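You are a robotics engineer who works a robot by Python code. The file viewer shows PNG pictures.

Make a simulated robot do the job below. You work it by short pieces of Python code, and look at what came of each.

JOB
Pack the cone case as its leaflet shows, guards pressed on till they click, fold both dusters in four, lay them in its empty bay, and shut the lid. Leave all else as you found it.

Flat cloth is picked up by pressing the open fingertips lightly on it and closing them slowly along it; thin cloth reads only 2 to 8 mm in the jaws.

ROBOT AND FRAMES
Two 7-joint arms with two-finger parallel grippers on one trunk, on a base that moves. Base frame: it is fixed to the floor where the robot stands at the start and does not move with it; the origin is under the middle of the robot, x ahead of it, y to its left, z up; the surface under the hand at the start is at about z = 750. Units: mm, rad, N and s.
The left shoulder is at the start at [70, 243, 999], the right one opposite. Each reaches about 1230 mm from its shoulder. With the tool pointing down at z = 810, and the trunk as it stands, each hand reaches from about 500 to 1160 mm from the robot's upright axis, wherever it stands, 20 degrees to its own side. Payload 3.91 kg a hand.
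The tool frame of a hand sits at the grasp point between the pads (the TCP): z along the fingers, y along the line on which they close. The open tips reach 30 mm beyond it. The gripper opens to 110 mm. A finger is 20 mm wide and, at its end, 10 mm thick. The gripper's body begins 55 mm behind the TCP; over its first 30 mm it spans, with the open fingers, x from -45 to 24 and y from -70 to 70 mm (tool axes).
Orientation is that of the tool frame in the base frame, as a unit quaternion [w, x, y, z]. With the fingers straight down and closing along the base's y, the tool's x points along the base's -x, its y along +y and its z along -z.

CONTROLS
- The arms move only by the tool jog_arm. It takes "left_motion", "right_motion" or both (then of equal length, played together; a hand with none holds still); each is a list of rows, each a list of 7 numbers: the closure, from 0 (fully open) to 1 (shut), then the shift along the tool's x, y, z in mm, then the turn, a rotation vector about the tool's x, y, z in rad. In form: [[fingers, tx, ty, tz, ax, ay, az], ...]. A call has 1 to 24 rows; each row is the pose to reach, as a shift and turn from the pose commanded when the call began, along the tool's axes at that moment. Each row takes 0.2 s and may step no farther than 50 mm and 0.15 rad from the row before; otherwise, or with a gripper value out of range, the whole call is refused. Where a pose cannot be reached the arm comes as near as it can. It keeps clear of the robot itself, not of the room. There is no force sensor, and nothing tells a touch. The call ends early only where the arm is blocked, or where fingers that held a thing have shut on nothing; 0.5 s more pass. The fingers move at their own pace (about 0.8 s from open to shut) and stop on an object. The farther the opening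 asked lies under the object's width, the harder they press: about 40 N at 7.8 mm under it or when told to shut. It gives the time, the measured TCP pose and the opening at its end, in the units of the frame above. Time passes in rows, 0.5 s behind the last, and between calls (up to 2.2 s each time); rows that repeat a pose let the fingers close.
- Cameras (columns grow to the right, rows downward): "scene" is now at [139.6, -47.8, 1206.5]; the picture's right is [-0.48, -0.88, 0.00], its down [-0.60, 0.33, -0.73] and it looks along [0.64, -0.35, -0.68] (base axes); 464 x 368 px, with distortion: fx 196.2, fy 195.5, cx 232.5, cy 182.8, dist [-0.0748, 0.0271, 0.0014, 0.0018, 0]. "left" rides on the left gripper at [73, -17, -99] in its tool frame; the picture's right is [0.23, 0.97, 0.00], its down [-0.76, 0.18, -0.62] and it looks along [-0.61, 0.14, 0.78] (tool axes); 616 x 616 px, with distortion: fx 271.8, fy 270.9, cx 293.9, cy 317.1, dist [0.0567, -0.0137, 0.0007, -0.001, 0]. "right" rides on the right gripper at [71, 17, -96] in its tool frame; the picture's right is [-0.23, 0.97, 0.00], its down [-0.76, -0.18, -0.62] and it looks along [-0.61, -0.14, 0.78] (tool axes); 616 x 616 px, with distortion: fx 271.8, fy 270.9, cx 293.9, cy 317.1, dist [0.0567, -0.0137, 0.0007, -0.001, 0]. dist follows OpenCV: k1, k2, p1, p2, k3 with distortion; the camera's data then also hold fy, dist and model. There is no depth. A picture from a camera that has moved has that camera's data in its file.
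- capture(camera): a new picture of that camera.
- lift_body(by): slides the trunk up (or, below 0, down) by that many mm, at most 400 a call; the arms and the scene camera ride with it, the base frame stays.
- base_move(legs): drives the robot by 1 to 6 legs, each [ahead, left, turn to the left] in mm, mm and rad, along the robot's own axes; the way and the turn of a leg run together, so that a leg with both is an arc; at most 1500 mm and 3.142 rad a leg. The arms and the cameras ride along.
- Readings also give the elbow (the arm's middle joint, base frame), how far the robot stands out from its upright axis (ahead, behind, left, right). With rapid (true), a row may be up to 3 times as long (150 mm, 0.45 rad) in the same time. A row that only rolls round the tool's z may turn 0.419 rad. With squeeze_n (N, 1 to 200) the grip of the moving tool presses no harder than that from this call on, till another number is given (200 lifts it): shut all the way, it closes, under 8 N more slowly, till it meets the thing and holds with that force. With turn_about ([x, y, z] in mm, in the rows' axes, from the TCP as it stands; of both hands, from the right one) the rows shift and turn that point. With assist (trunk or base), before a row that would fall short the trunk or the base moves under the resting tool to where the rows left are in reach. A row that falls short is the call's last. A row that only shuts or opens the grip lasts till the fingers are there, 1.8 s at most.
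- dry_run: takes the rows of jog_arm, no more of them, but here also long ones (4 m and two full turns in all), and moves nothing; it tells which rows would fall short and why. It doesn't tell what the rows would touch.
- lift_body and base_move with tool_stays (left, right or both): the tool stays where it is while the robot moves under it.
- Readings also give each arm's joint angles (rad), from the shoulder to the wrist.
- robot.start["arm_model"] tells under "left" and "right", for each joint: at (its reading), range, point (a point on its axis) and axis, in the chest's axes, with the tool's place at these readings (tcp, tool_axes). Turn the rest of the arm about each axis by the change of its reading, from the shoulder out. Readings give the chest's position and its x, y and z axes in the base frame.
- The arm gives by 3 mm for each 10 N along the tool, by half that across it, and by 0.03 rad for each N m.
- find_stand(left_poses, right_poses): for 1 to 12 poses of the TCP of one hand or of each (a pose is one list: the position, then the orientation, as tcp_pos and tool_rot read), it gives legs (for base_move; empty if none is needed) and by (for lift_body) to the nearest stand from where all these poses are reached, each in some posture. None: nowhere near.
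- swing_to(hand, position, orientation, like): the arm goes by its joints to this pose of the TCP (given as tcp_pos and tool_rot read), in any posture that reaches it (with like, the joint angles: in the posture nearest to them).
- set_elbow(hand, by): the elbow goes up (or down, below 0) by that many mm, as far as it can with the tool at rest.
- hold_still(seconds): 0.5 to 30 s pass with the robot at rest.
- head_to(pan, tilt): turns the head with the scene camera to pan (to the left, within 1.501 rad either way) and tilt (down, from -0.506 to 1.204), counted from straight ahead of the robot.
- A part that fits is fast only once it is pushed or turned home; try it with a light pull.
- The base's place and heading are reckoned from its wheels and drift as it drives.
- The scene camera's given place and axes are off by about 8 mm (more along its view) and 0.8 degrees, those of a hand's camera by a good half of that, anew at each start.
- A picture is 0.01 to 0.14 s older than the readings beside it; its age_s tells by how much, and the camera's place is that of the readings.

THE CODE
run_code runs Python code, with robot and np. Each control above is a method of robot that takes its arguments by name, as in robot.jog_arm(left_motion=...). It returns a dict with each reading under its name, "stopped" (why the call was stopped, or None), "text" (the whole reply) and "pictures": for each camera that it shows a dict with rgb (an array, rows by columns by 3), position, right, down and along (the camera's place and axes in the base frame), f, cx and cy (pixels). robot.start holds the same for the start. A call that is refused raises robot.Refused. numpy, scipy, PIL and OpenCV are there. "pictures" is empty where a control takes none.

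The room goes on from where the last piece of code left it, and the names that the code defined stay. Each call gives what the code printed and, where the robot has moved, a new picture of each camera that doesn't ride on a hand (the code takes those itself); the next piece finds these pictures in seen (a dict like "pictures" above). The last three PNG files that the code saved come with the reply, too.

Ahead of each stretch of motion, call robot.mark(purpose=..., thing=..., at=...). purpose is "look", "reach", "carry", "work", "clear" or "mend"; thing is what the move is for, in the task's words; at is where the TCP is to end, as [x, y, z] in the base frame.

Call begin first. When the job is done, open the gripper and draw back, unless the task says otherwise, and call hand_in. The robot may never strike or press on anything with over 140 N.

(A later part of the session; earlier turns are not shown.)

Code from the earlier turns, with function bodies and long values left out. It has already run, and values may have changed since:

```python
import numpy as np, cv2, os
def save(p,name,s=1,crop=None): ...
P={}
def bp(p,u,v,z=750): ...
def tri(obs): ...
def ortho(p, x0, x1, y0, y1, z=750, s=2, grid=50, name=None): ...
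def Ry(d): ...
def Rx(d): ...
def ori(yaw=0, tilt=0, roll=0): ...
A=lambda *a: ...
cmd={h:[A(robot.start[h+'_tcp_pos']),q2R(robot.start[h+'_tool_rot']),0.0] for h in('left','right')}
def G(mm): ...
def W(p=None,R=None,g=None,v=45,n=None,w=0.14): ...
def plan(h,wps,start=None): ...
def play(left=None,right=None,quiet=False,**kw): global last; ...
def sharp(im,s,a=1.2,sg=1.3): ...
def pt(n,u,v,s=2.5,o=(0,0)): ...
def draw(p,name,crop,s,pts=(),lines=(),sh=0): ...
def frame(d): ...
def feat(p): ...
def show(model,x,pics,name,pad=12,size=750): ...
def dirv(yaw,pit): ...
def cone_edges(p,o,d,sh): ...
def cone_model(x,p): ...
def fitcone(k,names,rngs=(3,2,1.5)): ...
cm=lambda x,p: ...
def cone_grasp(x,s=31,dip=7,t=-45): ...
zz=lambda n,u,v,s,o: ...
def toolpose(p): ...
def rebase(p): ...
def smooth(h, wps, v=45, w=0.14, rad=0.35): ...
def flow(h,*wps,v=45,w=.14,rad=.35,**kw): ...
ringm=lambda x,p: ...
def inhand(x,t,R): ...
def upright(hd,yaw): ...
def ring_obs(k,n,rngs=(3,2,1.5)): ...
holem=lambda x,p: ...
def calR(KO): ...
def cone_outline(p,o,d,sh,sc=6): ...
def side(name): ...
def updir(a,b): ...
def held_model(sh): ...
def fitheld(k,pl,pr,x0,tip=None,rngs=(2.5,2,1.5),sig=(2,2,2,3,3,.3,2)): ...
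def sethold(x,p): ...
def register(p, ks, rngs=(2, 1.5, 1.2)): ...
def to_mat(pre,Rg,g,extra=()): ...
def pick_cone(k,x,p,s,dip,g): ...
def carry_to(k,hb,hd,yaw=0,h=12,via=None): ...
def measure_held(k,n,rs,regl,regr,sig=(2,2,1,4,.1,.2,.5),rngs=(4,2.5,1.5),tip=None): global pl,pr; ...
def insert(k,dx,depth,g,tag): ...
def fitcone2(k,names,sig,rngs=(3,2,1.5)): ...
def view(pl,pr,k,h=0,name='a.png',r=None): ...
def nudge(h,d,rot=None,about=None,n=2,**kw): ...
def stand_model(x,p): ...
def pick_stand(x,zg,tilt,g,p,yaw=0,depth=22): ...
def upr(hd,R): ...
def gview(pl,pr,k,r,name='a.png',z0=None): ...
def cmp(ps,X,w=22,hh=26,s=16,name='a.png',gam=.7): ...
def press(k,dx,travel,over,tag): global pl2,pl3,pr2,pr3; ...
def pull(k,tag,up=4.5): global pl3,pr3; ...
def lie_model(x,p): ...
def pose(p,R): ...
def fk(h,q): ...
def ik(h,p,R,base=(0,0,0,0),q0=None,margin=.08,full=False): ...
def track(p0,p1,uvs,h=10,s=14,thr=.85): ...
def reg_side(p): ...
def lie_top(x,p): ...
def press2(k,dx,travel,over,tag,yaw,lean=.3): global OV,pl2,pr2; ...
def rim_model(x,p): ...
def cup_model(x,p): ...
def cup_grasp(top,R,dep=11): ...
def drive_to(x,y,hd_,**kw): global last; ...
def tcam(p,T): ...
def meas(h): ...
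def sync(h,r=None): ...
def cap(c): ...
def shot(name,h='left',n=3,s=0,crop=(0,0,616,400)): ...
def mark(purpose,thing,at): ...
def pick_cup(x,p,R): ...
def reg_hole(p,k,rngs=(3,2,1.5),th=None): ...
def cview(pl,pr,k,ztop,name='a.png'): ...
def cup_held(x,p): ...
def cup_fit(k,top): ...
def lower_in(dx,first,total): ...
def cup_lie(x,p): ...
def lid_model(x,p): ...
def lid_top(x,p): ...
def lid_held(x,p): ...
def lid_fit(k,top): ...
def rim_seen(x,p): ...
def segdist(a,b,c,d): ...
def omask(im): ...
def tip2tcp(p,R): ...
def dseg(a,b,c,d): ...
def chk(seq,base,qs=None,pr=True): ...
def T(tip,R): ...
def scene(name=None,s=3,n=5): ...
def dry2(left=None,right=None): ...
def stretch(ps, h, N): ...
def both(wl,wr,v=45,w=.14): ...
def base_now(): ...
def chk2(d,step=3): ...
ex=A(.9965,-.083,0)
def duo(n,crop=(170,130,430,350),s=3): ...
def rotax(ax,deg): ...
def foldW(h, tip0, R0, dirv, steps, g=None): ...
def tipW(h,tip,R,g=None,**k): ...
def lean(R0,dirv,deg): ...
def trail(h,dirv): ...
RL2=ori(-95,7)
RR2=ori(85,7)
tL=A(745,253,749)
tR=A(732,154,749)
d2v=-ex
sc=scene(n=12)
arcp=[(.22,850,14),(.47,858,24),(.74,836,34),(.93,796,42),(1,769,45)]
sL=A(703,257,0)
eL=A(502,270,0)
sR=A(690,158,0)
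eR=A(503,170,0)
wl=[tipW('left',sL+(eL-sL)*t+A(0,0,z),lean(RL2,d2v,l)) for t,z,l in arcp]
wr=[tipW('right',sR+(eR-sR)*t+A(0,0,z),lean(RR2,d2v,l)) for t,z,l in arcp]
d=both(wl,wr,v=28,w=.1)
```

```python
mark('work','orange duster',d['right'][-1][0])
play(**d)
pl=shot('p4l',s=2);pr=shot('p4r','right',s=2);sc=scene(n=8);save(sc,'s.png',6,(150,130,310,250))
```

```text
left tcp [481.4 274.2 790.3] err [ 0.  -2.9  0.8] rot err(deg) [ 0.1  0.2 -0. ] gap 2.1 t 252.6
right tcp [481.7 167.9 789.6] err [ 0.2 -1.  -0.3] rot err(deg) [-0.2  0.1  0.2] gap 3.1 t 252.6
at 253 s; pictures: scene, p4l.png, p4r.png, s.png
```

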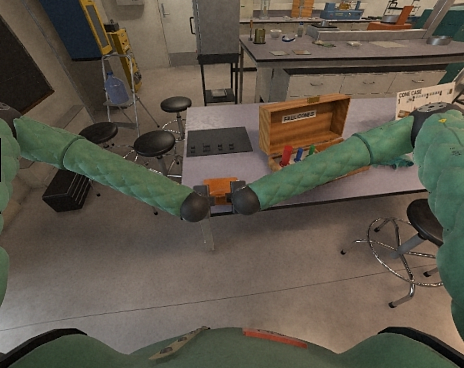

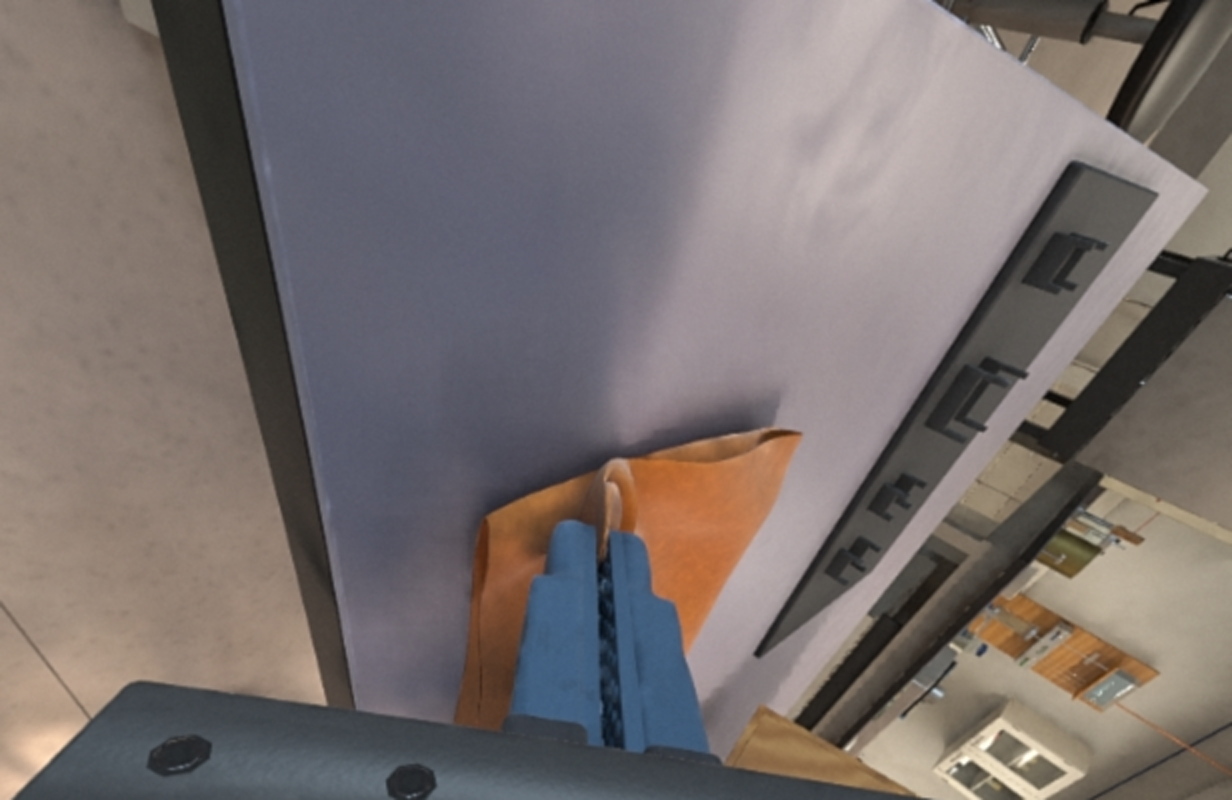

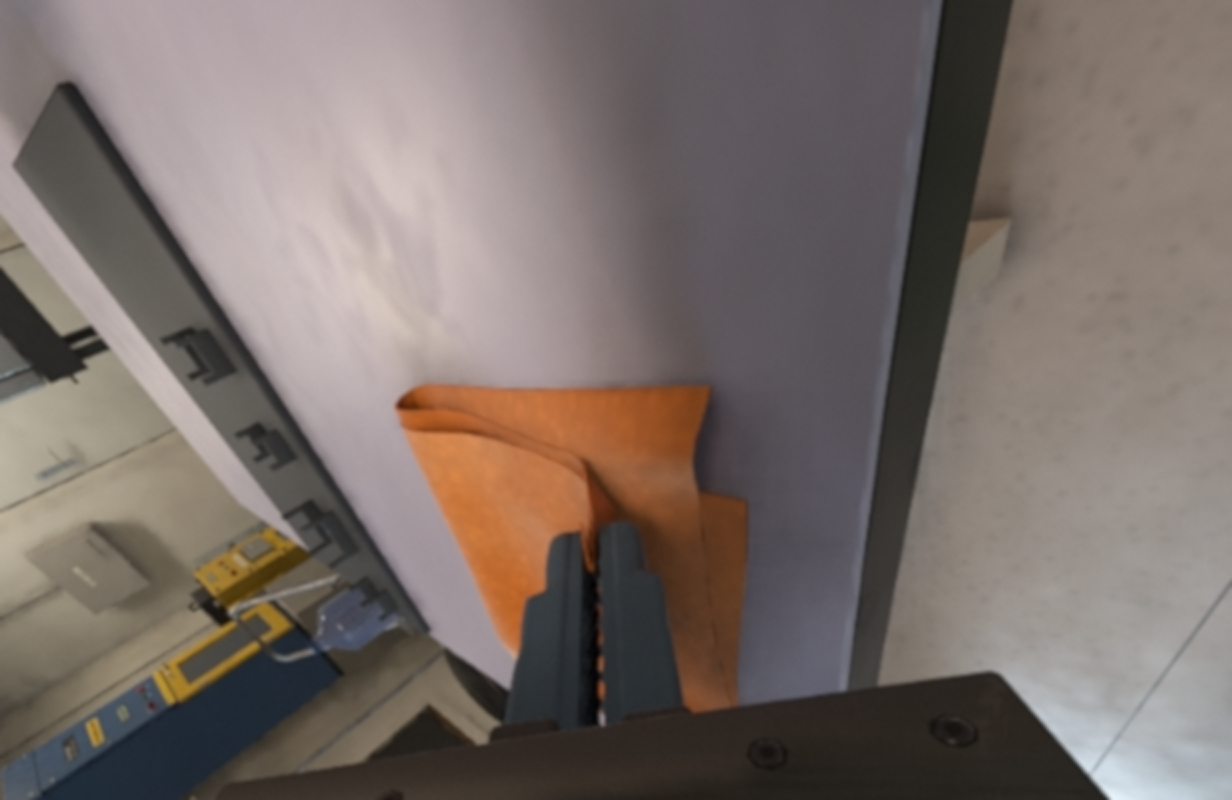

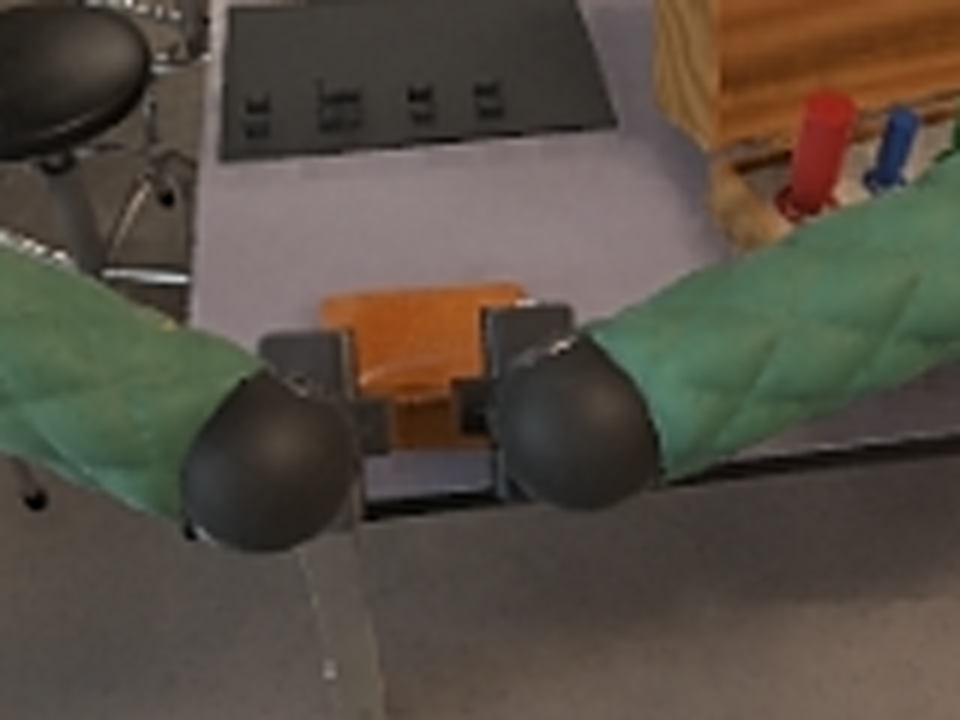

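```python
print('top',bp(*pt('p4r',711,387,2),752),'bot',bp(*pt('p4r',748,502,2),750.5),'spine',bp(*pt('p4l',485,520,2),756))
print('fold R',bp(*pt('p4r',397,405,2),758),'fold L',bp(*pt('p4l',802,434,2),762))
for h in('left','right'): p_,R_=meas(h);print(h,p_+30*R_[:,2])
save(np.hstack([draw(pl,None,(230,200,350,320),6,sh=.7),draw(pr,None,(260,180,380,300),6,sh=.7)]),'a.png')
```

```text
top [468.6 126.9 752. ] bot [463.4 154.2 750.5] spine [476.  284.7 756. ]
fold R [609.6 136.3 758. ] fold L [616.2 273.9 762. ]
left [502.  268.9 769.2]
right [503.  169.8 768.5]
at 253 s; pictures: a.png
```

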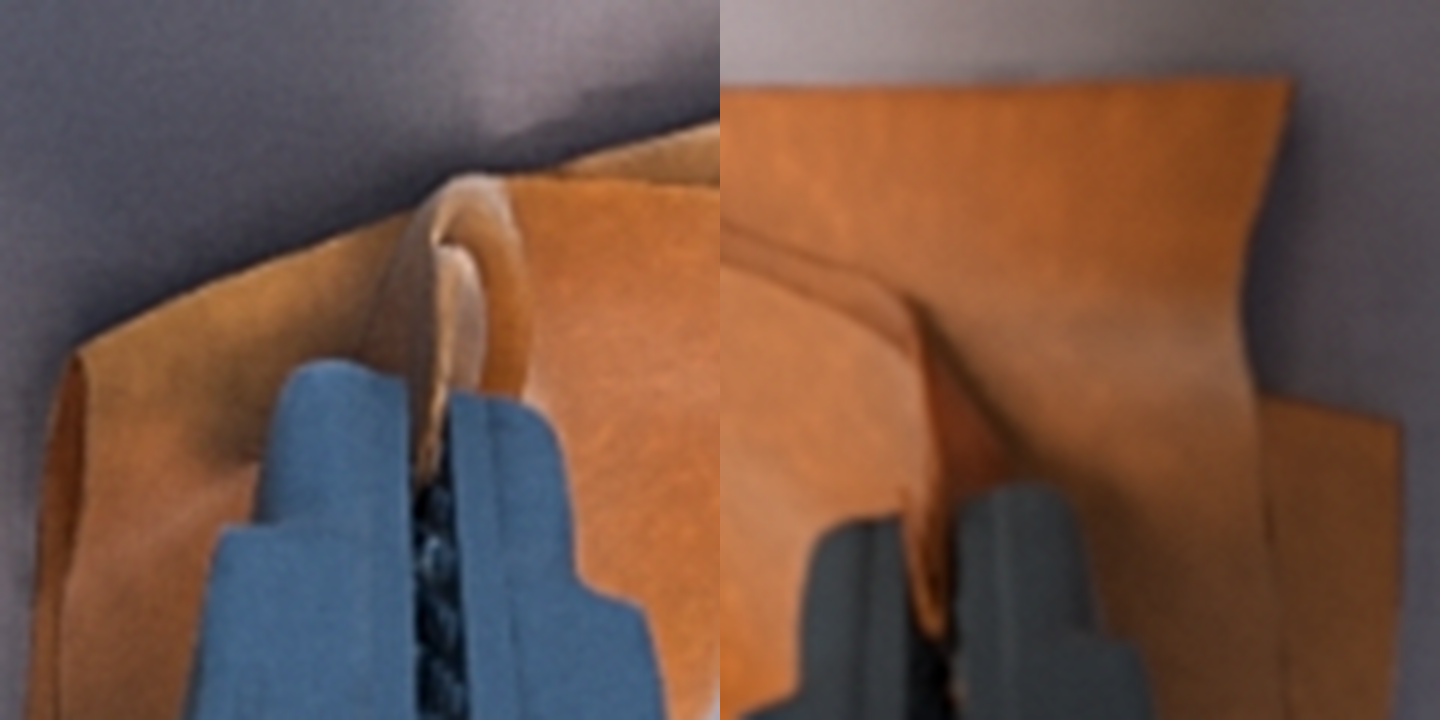

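```python
mark('clear','orange duster',cmd['right'][0]+A(-30,0,40))
rows={}
for h,sh in(('left',A(0,-2,0)),('right',A(0,-4,0))):
    p0=cmd[h][0]+sh;p1=p0+19*trail(h,d2v);rows[h]=plan(h,[W(p0,n=1),W(p1,g=G(40),n=2),W(p1-22*cmd[h][1][:,2]+A(-10,0,0),n=2)])
play(**rows)
pl=shot('p5l');pr=shot('p5r','right');sc=scene(n=8);save(sc,'s.png',6,(150,130,310,250))
save(np.hstack([draw(pl,None,(200,170,430,370),3.3),draw(pr,None,(170,150,400,350),3.3)]),'a.png')
```

```text
left tcp [469.3 276.9 818. ] err [-0.2 -1.  -0.4] rot err(deg) [-0.1  0.2  0.1] gap 40.0 t 254.7
right tcp [468.9 161.4 818.4] err [-0.4 -0.9 -0.4] rot err(deg) [-0.1  0.3 -0.1] gap 40.0 t 254.7
at 255 s; pictures: scene, s.png, a.png
```

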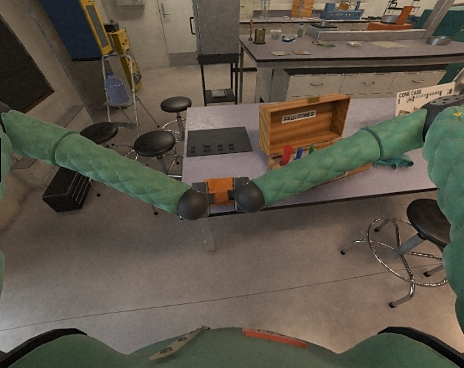

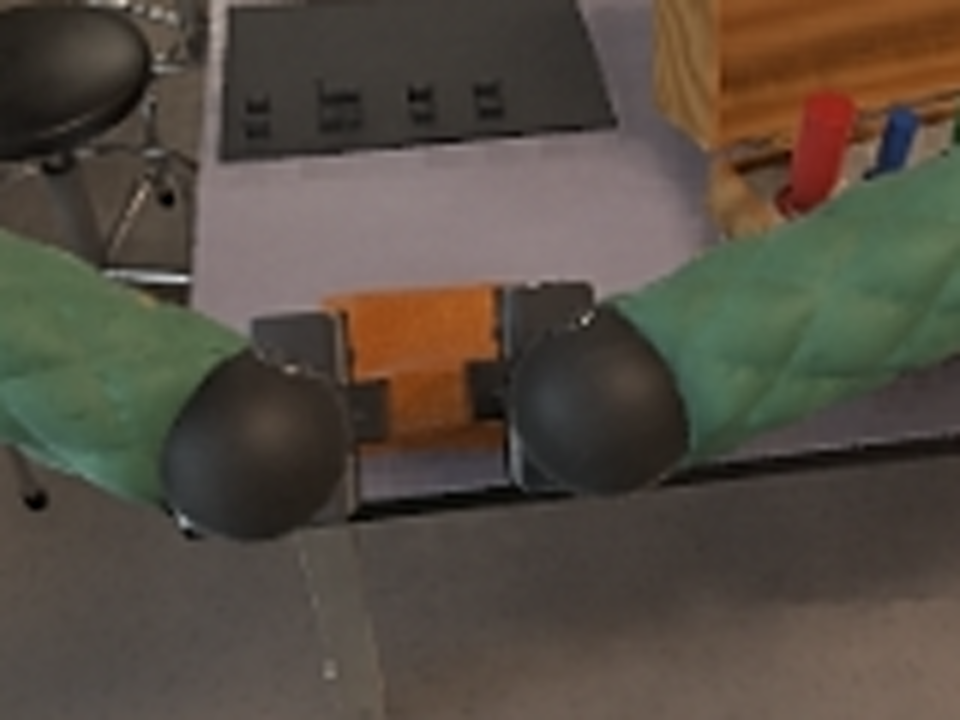

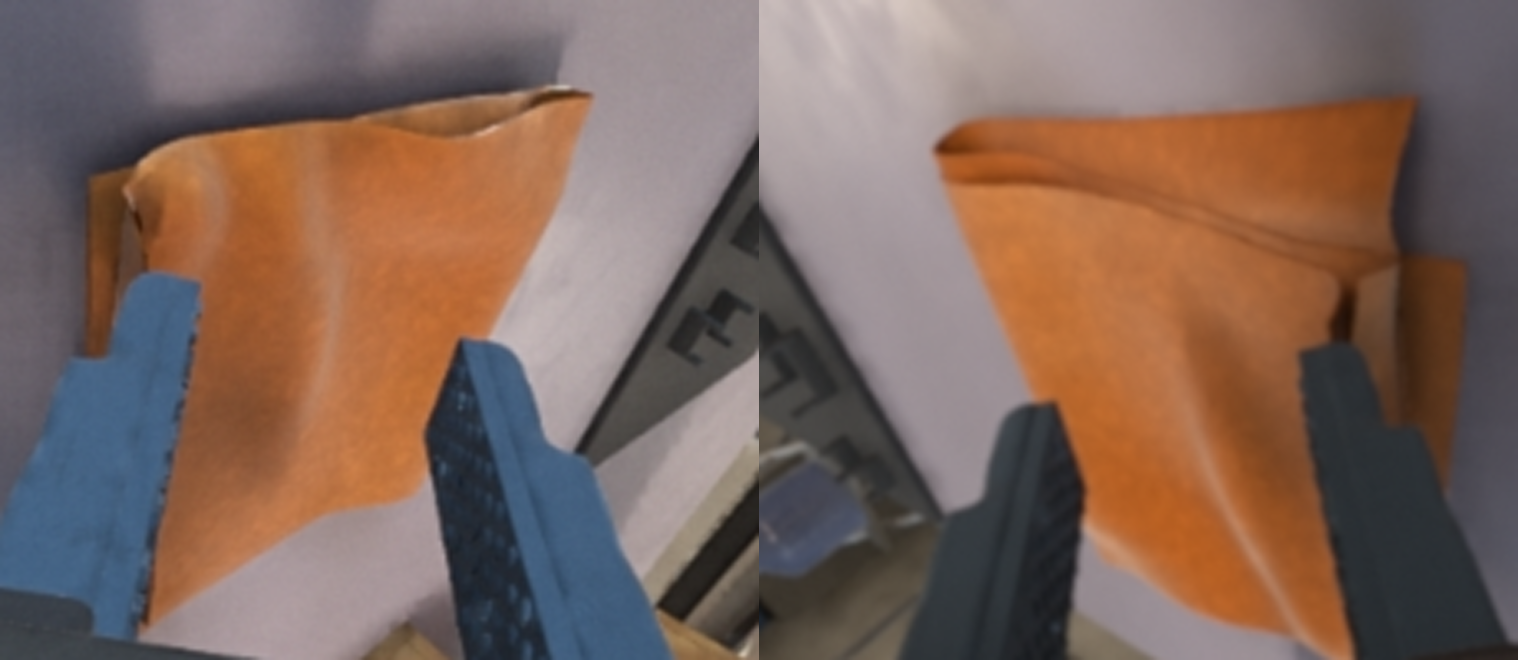

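```python
for u,v in[(1030,757),(1177,915),(1130,692),(1283,822)]: print(bp(*pt('s1',u,v,3),0))
print('seat',bp(*pt('s1',1225,625,3),620))
seq=[('mid',dict(left=T((430,-380,920),ori(-100,15)),right=T((430,-600,920),ori(10,10)))),
('mid2',dict(left=T((430,-380,920),ori(-100,15)),right=T((530,-630,880),ori(-45,10)))),
('pinchA',dict(left=T((430,-380,920),ori(-100,15)),right=T((640,-660,750),ori(-92,12)))),
('pinchB',dict(left=T((560,-560,750),ori(-110,5)),right=T((570,-760,940),ori(-100,0)))),
('hang',dict(left=T((430,-560,1020),ori(-93,0)),right=T((420,-815,1020),ori(-93,0)))),
('lay',dict(left=T((590,-570,860),ori(-93,0)),right=T((580,-825,860),ori(-93,0)))),
('rel1',dict(left=T((465,-560,768),Ry(-45)@ori(-93,0)),right=T((455,-815,768),Ry(-45)@ori(-93,0)))),
('pinch2',dict(left=T((555,-815,750),ori(-183,7)),right=T((450,-810,750),ori(-3,7)))),
('rel2',dict(left=T((565,-580,768),Rx(-42)@ori(-183,7)),right=T((460,-575,768),Rx(-42)@ori(-3,7)))),
('bay',dict(right=T((620,-400,790),ori(10,25)))),
]
for b in [(-170,-330,-15,160),(-200,-400,-20,160),(-170,-330,-25,200)]:
    print(b);chk(seq,b)
```

```text
[ 465.5 -640.5    0. ]
[  95.7 -754.4    0. ]
[  576.7 -1007.5     0. ]
[  212.5 -1129.5     0. ]
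seat [ 398.6 -670.7  620. ]
(-170, -330, -15, 160)
mid | l e0 j4 2.23 j5 1.60 j6 -1.19 j7 -0.15 elb [419, 173, 1193] obs 314 | r e0 j4 2.16 j5 1.43 j6 -1.36 j7 0.95 elb [135, -1033, 1190] obs 315 | arms 254
mid2 | l e0 j4 2.23 j5 1.60 j6 -1.19 j7 -0.15 elb [419, 173, 1193] obs 314 | r e0 j4 1.89 j5 1.38 j6 -1.46 j7 1.78 elb [193, -989, 1168] obs 205 | arms 268
pinchA | l e0 j4 2.23 j5 1.60 j6 -1.19 j7 -0.15 elb [419, 173, 1193] obs 314 | r e0 j4 1.44 j5 1.34 j6 -1.47 j7 2.37 elb [260, -912, 1092] obs 72 | arms 341
pinchB | l e0 j4 1.64 j5 1.53 j6 -1.20 j7 -0.43 elb [499, -69, 1117] obs 184 | r e0 j4 1.66 j5 1.58 j6 -1.56 j7 2.38 elb [146, -1026, 1166] obs 166 | arms 234
hang | l e0 j4 1.93 j5 1.79 j6 -1.45 j7 0.13 elb [483, -65, 1293] obs 340 | r e0 j4 1.98 j5 1.67 j6 -1.66 j7 2.29 elb [8, -1095, 1192] obs 337 | arms 255
lay | l e0 j4 1.59 j5 1.65 j6 -1.33 j7 -0.16 elb [500, -91, 1196] obs 170 | r e0 j4 1.57 j5 1.53 j6 -1.47 j7 2.14 elb [129, -1037, 1131] obs 146 | arms 255
rel1 | l e0 j4 2.03 j5 0.67 j6 -1.60 j7 0.60 elb [500, -148, 1134] obs 268 | r e0 j4 2.13 j5 0.51 j6 -0.82 j7 2.69 elb [-86, -1108, 1051] obs 299 | arms 255
pinch2 | l e0 j4 0.96 j5 1.75 j6 -1.34 j7 -1.87 elb [443, -352, 1095] obs 113 | r e0 j4 1.92 j5 1.26 j6 -1.28 j7 0.75 elb [21, -1085, 1078] obs 239 | arms 133
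rel2 | l e0 j4 1.70 j5 1.74 j6 -0.68 j7 -2.07 elb [470, 35, 1052] obs 184 | r e0 j4 1.92 j5 1.05 j6 -1.93 j7 1.33 elb [287, -875, 1099] obs 296 | arms 133
bay | r e0 j4 1.73 j5 0.99 j6 -1.22 j7 1.07 elb [294, -853, 1058] obs 205
(-200, -400, -20, 160)
mid | l e0 j4 2.27 j5 1.69 j6 -1.07 j7 -0.31 elb [351, 153, 1255] obs 334 | r e0 j4 2.03 j5 1.40 j6 -1.44 j7 0.99 elb [154, -1047, 1153] obs 315 | arms 254
mid2 | l e0 j4 2.27 j5 1.69 j6 -1.07 j7 -0.31 elb [351, 153, 1255] obs 334 | r e0 j4 1.75 j5 1.32 j6 -1.57 j7 1.78 elb [197, -999, 1117] obs 205 | arms 268
pinchA | l e0 j4 2.27 j5 1.69 j6 -1.07 j7 -0.31 elb [351, 153, 1255] obs 334 | r e0 j4 1.27 j5 1.24 j6 -1.57 j7 2.33 elb [245, -910, 1044] obs 72 | arms 341
pinchB | l e0 j4 1.73 j5 1.66 j6 -1.01 j7 -0.48 elb [481, -106, 1200] obs 184 | r e0 j4 1.55 j5 1.48 j6 -1.67 j7 2.42 elb [158, -1041, 1115] obs 166 | arms 234
hang | l e0 j4 2.04 j5 1.87 j6 -1.32 j7 0.04 elb [439, -73, 1355] obs 340 | r e0 j4 1.91 j5 1.60 j6 -1.76 j7 2.39 elb [41, -1129, 1147] obs 337 | arms 255
lay | l e0 j4 1.69 j5 1.74 j6 -1.20 j7 -0.22 elb [476, -115, 1256] obs 170 | r e0 j4 1.48 j5 1.43 j6 -1.58 j7 2.18 elb [136, -1056, 1083] obs 146 | arms 255
rel1 | l e0 j4 2.14 j5 0.63 j6 -1.54 j7 0.64 elb [489, -163, 1169] obs 299 | r e0 j4 2.08 j5 0.51 j6 -1.00 j7 2.61 elb [-79, -1140, 967] obs 299 | arms 255
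pinch2 | l e0 j4 1.18 j5 1.88 j6 -1.21 j7 -1.85 elb [463, -366, 1151] obs 113 | r e0 j4 1.85 j5 1.21 j6 -1.39 j7 0.80 elb [31, -1115, 1025] obs 239 | arms 133
rel2 | l e0 j4 1.75 j5 1.96 j6 -0.57 j7 -2.26 elb [449, 8, 1116] obs 184 | r e0 j4 1.75 j5 1.09 j6 -1.93 j7 1.30 elb [273, -873, 1093] obs 296 | arms 133
bay | r e0 j4 1.53 j5 1.00 j6 -1.22 j7 1.02 elb [277, -845, 1049] obs 205
(-170, -330, -25, 200)
mid | l e0 j4 2.32 j5 1.52 j6 -1.11 j7 -0.10 elb [441, 166, 1237] obs 317 | r e0 j4 2.05 j5 1.37 j6 -1.37 j7 0.89 elb [110, -1017, 1184] obs 315 | arms 254
mid2 | l e0 j4 2.32 j5 1.52 j6 -1.11 j7 -0.10 elb [441, 166, 1237] obs 317 | r e0 j4 1.76 j5 1.30 j6 -1.49 j7 1.70 elb [166, -968, 1153] obs 205 | arms 268
pinchA | l e0 j4 2.32 j5 1.52 j6 -1.11 j7 -0.10 elb [441, 166, 1237] obs 317 | r e0 j4 1.26 j5 1.23 j6 -1.50 j7 2.26 elb [228, -874, 1074] obs 72 | arms 341
pinchB | l e0 j4 1.72 j5 1.51 j6 -1.08 j7 -0.35 elb [534, -85, 1170] obs 184 | r e0 j4 1.53 j5 1.47 j6 -1.60 j7 2.32 elb [130, -999, 1149] obs 166 | arms 234
hang | l e0 j4 2.05 j5 1.75 j6 -1.39 j7 0.20 elb [519, -75, 1325] obs 340 | r e0 j4 1.88 j5 1.57 j6 -1.68 j7 2.26 elb [-1, -1080, 1184] obs 337 | arms 255
lay | l e0 j4 1.70 j5 1.62 j6 -1.26 j7 -0.09 elb [535, -97, 1233] obs 170 | r e0 j4 1.43 j5 1.43 j6 -1.51 j7 2.07 elb [115, -1006, 1116] obs 146 | arms 255
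rel1 | l e0 j4 2.08 j5 0.61 j6 -1.62 j7 0.69 elb [535, -178, 1156] obs 257 | r e0 j4 2.00 j5 0.54 j6 -0.86 j7 2.48 elb [-123, -1074, 995] obs 299 | arms 255
pinch2 | l e0 j4 1.11 j5 1.81 j6 -1.22 j7 -1.79 elb [489, -358, 1146] obs 113 | r e0 j4 1.78 j5 1.19 j6 -1.32 j7 0.67 elb [-1, -1059, 1055] obs 239 | arms 133
rel2 | l e0 j4 1.77 j5 1.74 j6 -0.53 j7 -2.05 elb [506, 23, 1115] obs 178 | r e0 j4 1.78 j5 0.93 j6 -1.93 j7 1.22 elb [239, -862, 1084] obs 296 | arms 133
bay | r e0 j4 1.58 j5 0.93 j6 -1.22 j7 0.94 elb [246, -826, 1040] obs 205
at 255 s; pictures: none, as the robot has not moved
```

```python
d=both([W((455,285,880),lean(ori(-92,8),d2v,25)),W((480,285,975),ori(-94,12),G(40))],[W((460,135,885),lean(ori(70,7),d2v,25)),W((500,50,975),ori(20,8),G(40))])
mark('clear','orange duster',(500,50,975))
play(**d)
pl=shot('p6l');pr=shot('p6r','right');sc=scene(n=8);save(sc,'s.png',6,(150,130,310,250))
save(np.hstack([ortho(pl,430,650,100,320,755,3.4,50),ortho(pr,430,650,100,320,755,3.4,50)]),'a.png')
mark('reach','green duster',(640,-660,780))
drive_to(-170,-330,-15)
sc=scene('s2')
```

```text
left tcp [480.2 284.2 974.6] err [ 0.2 -0.8 -0.4] rot err(deg) [-0.  -0.  -0.1] gap 40.0 t 257.4
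right tcp [499.7  48.9 974.7] err [-0.3 -1.1 -0.3] rot err(deg) [0.1 0.2 0. ] gap 40.0 t 257.4
None [-179.6, -339.1, -0.265]
left tcp [ 423.7 -401.3  974.4] err [0. 0. 0.] rot err(deg) [0. 0. 0.] gap 40.0 t 261.0
right tcp [ 420.8 -637.6  974.4] err [0. 0. 0.] rot err(deg) [0. 0. 0.] gap 40.0 t 261.0
at 261 s; pictures: scene, s.png, a.png, s2.png
```

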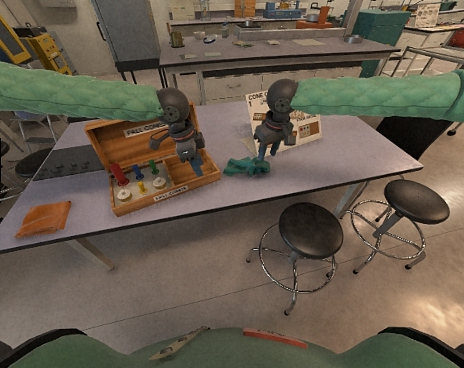

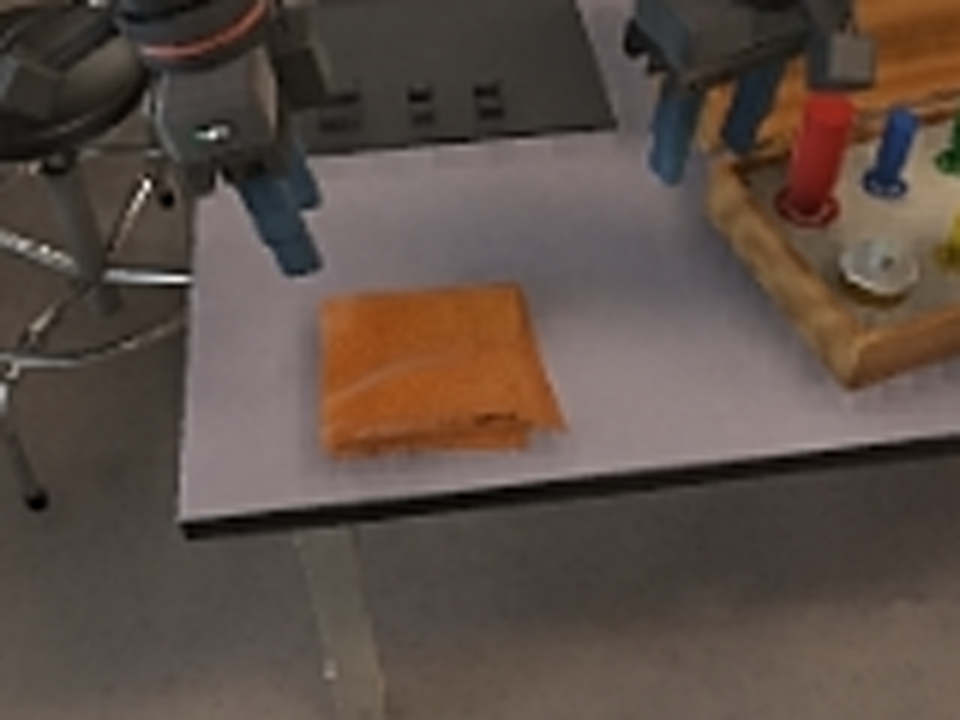

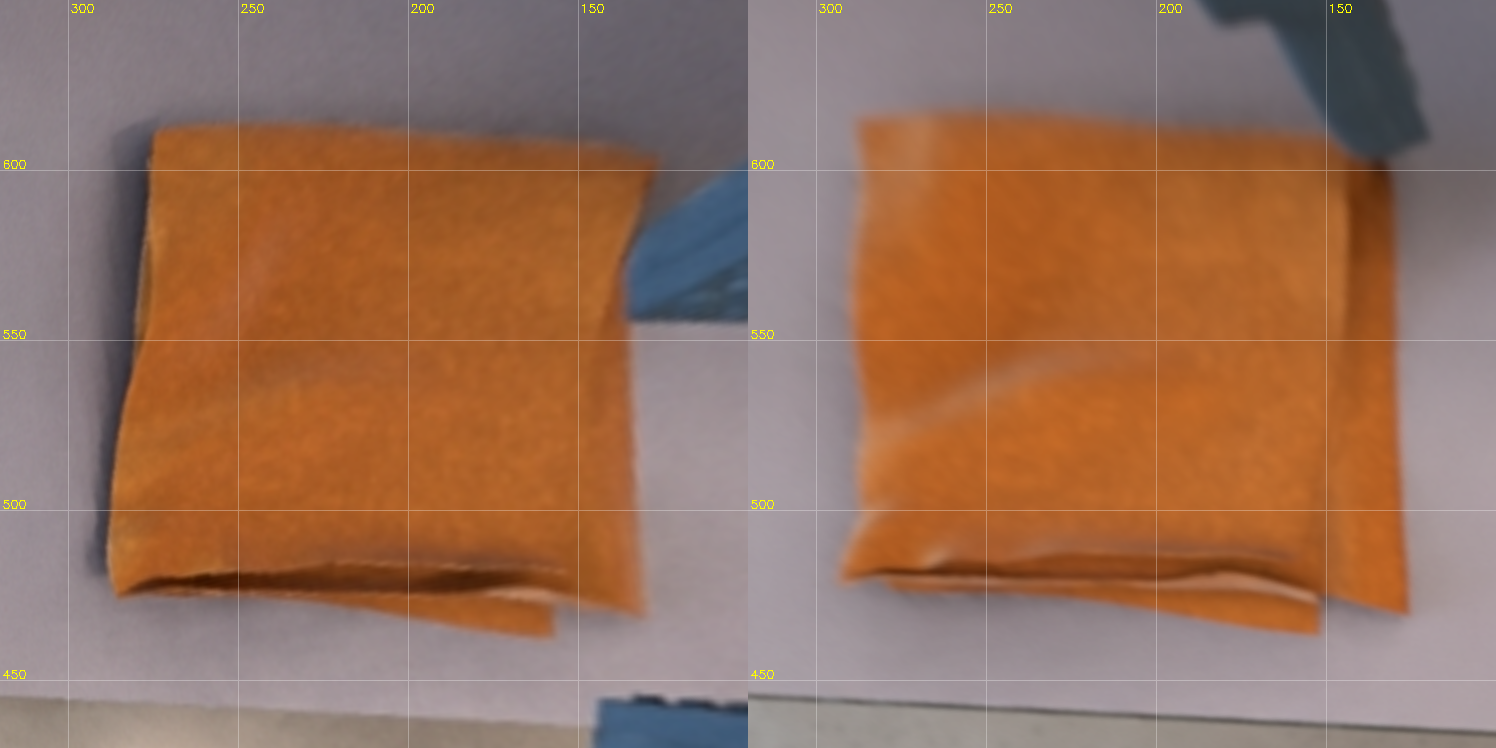

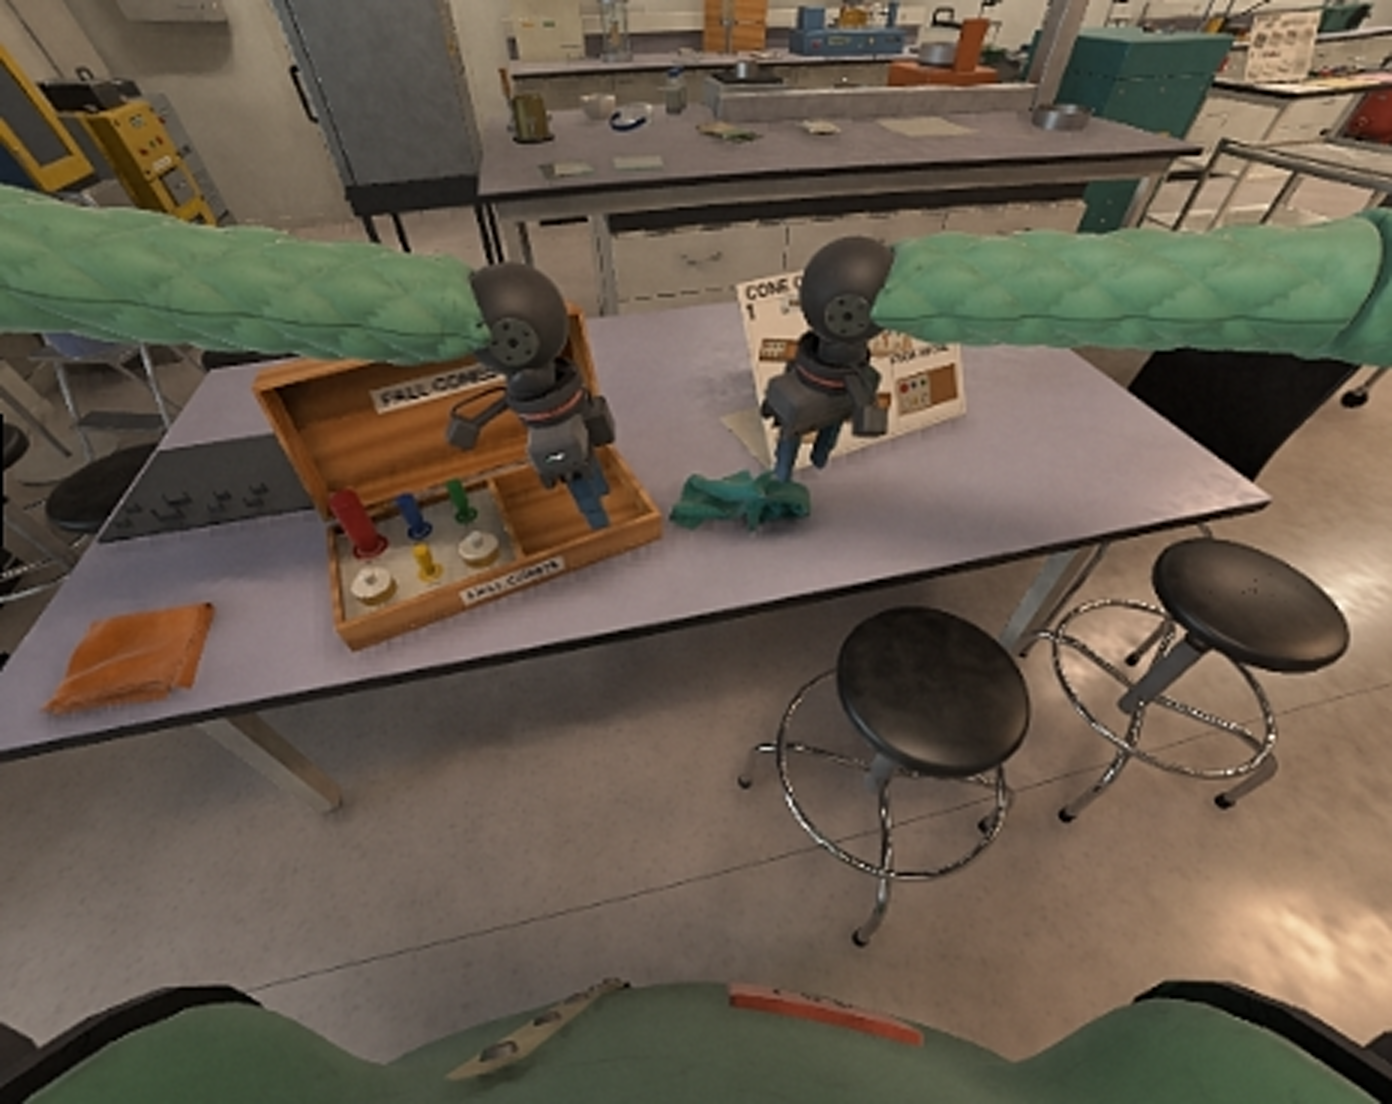

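```python
pl=shot('q1l',s=2.5);pr=shot('q1r','right',s=2.5)
ortho(pr,380,760,-880,-450,752,3,50,'a.png')
```

```text
at 261 s; pictures: q1l.png, q1r.png, a.png
```

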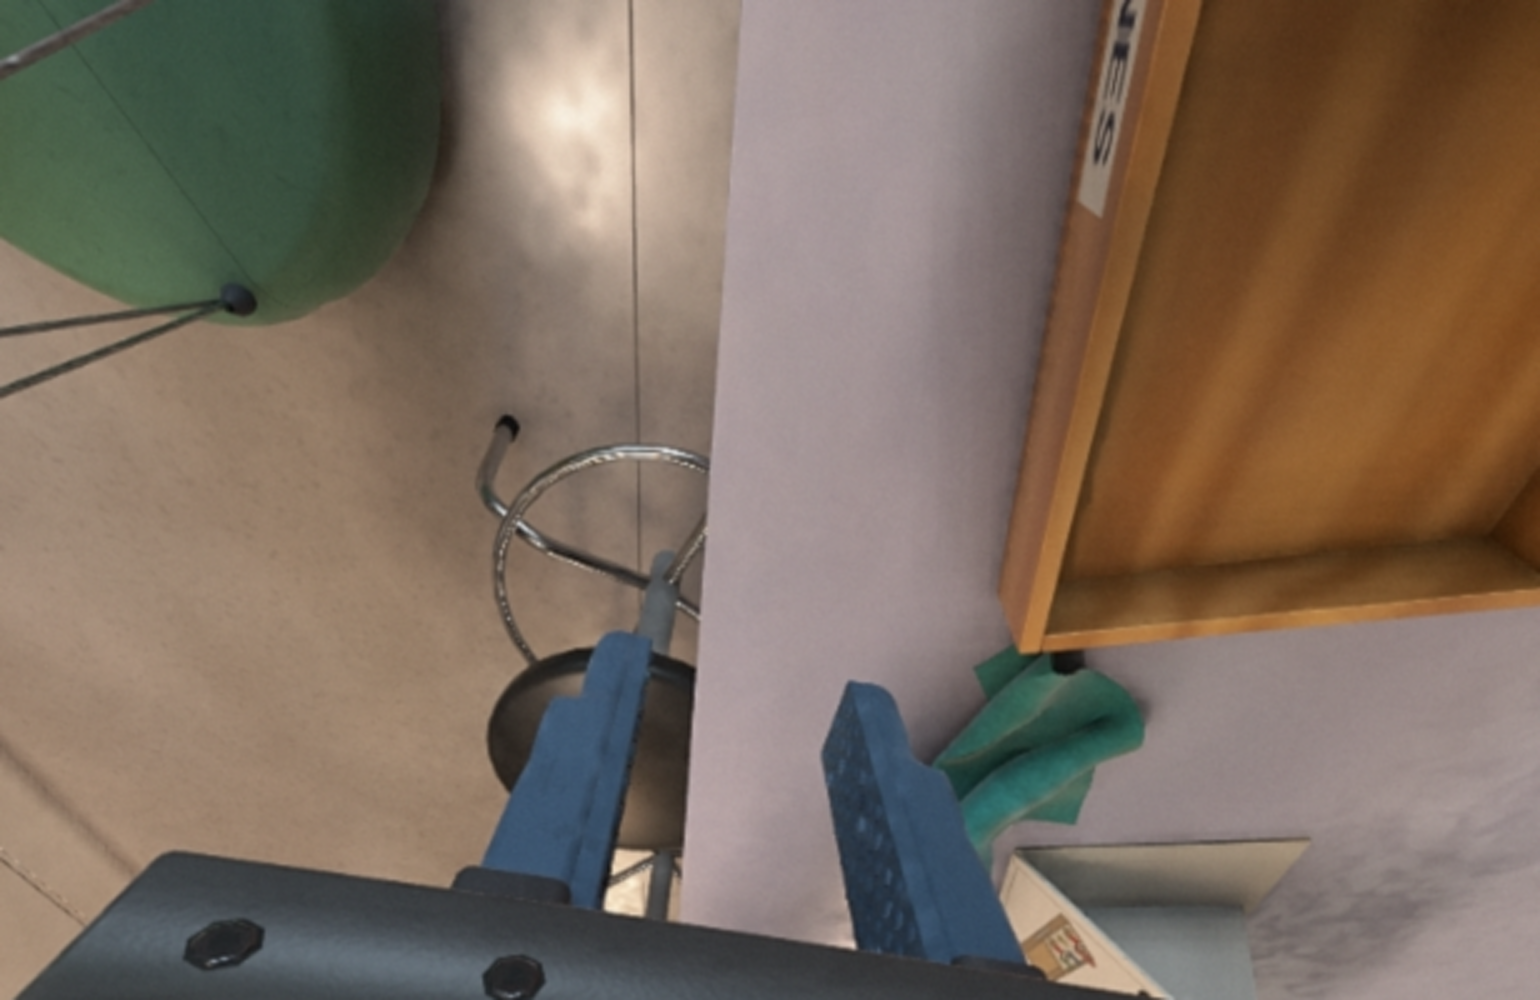

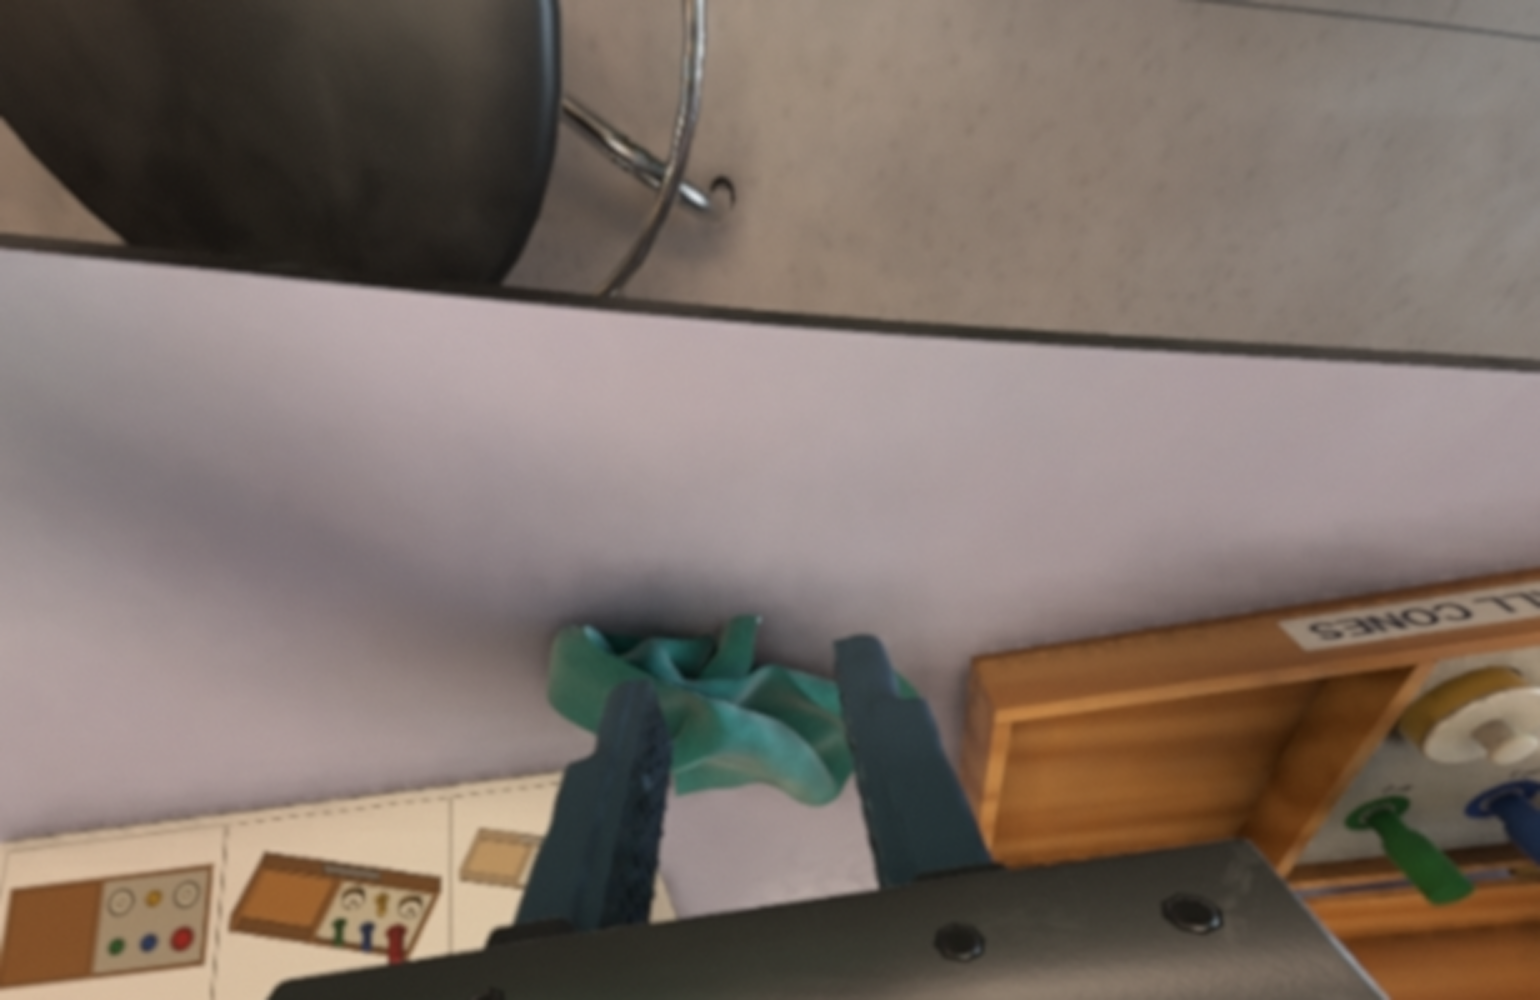

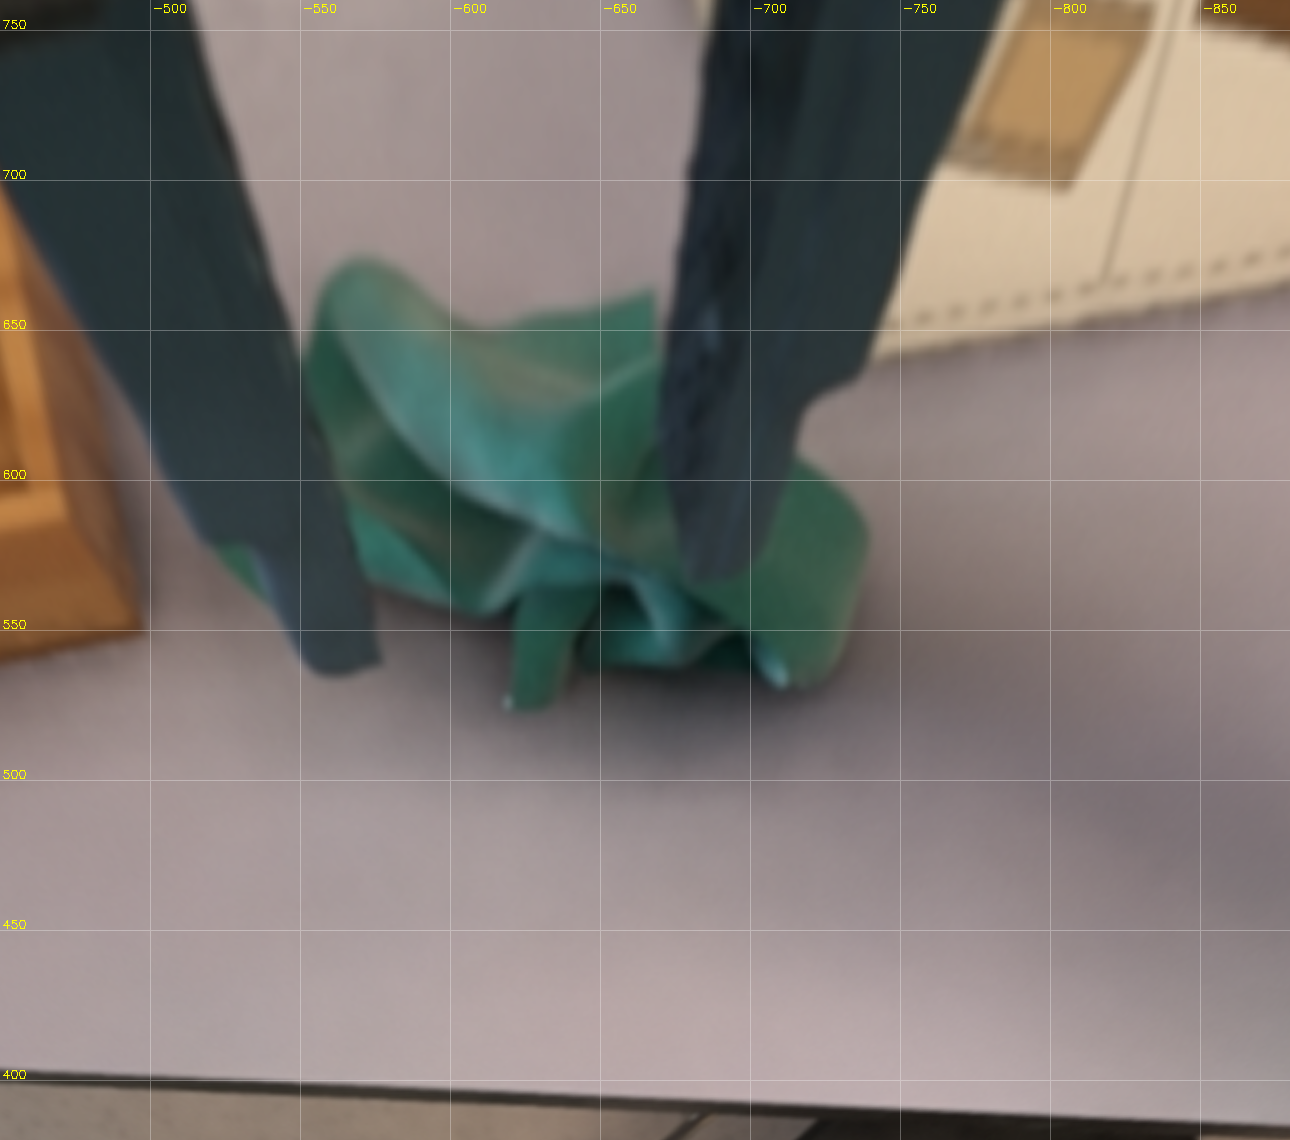

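```python
print('A',tri([pt('q1l',1077,824),pt('q1r',678,794)]))
print('B',bp(*pt('q1l',974,670),751))
print('leaf foot',bp(*pt('q1l',1013,850),751),'back',bp(*pt('q1l',1309,839),751))
print('case FR top',tri([pt('q1l',1020,652),pt('q1r',996,713)]),'bottom',tri([pt('q1l',1001,597),pt('q1r',972,660)]))
r0=P['right0']
print('old: A',bp(*pt('right0',505,443,2),756),'leaf',bp(*pt('right0',404,401,2),751),bp(*pt('right0',574,682,2),751),'B',bp(*pt('right0',772,25,2),751))
# leaflet's left edge: plane through foot line, two views
sc=P['s2'];print('leaf top-left',tri([pt('s2',737,285,3),pt('s1',1189,274,3),pt('s2',737,285,3)]), 'foot by scene',bp(*pt('s2',722,420,3),751))
a=draw(pl,None,(350,240,490,380),5.5,sh=.6);b=draw(pr,None,(215,225,375,365),5.5,sh=.6);save(np.hstack([a,b]),'a.png')
```

```text
A (array([ 659.7, -666.4,  755.4]), [0.9, 0.9])
B [ 552.3 -545.6  751. ]
leaf foot [ 633.1 -707.5  751. ] back [ 819.2 -670.9  751. ]
case FR top (array([ 549.5, -497.1,  798.9]), [1.1, 1.1]) bottom (array([ 549.7, -497.8,  753.7]), [0.3, 0.3])
old: A [ 656.4 -675.4  756. ] leaf [ 630.3 -715.2  751. ] [ 819.3 -682.4  751. ] B [ 552.7 -552.1  751. ]
leaf top-left (array([ 799.7, -678.4, 1015.9]), [1.6, 3.1, 1.6]) foot by scene [ 835.3 -673.5  751. ]
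at 261 s; pictures: a.png
```

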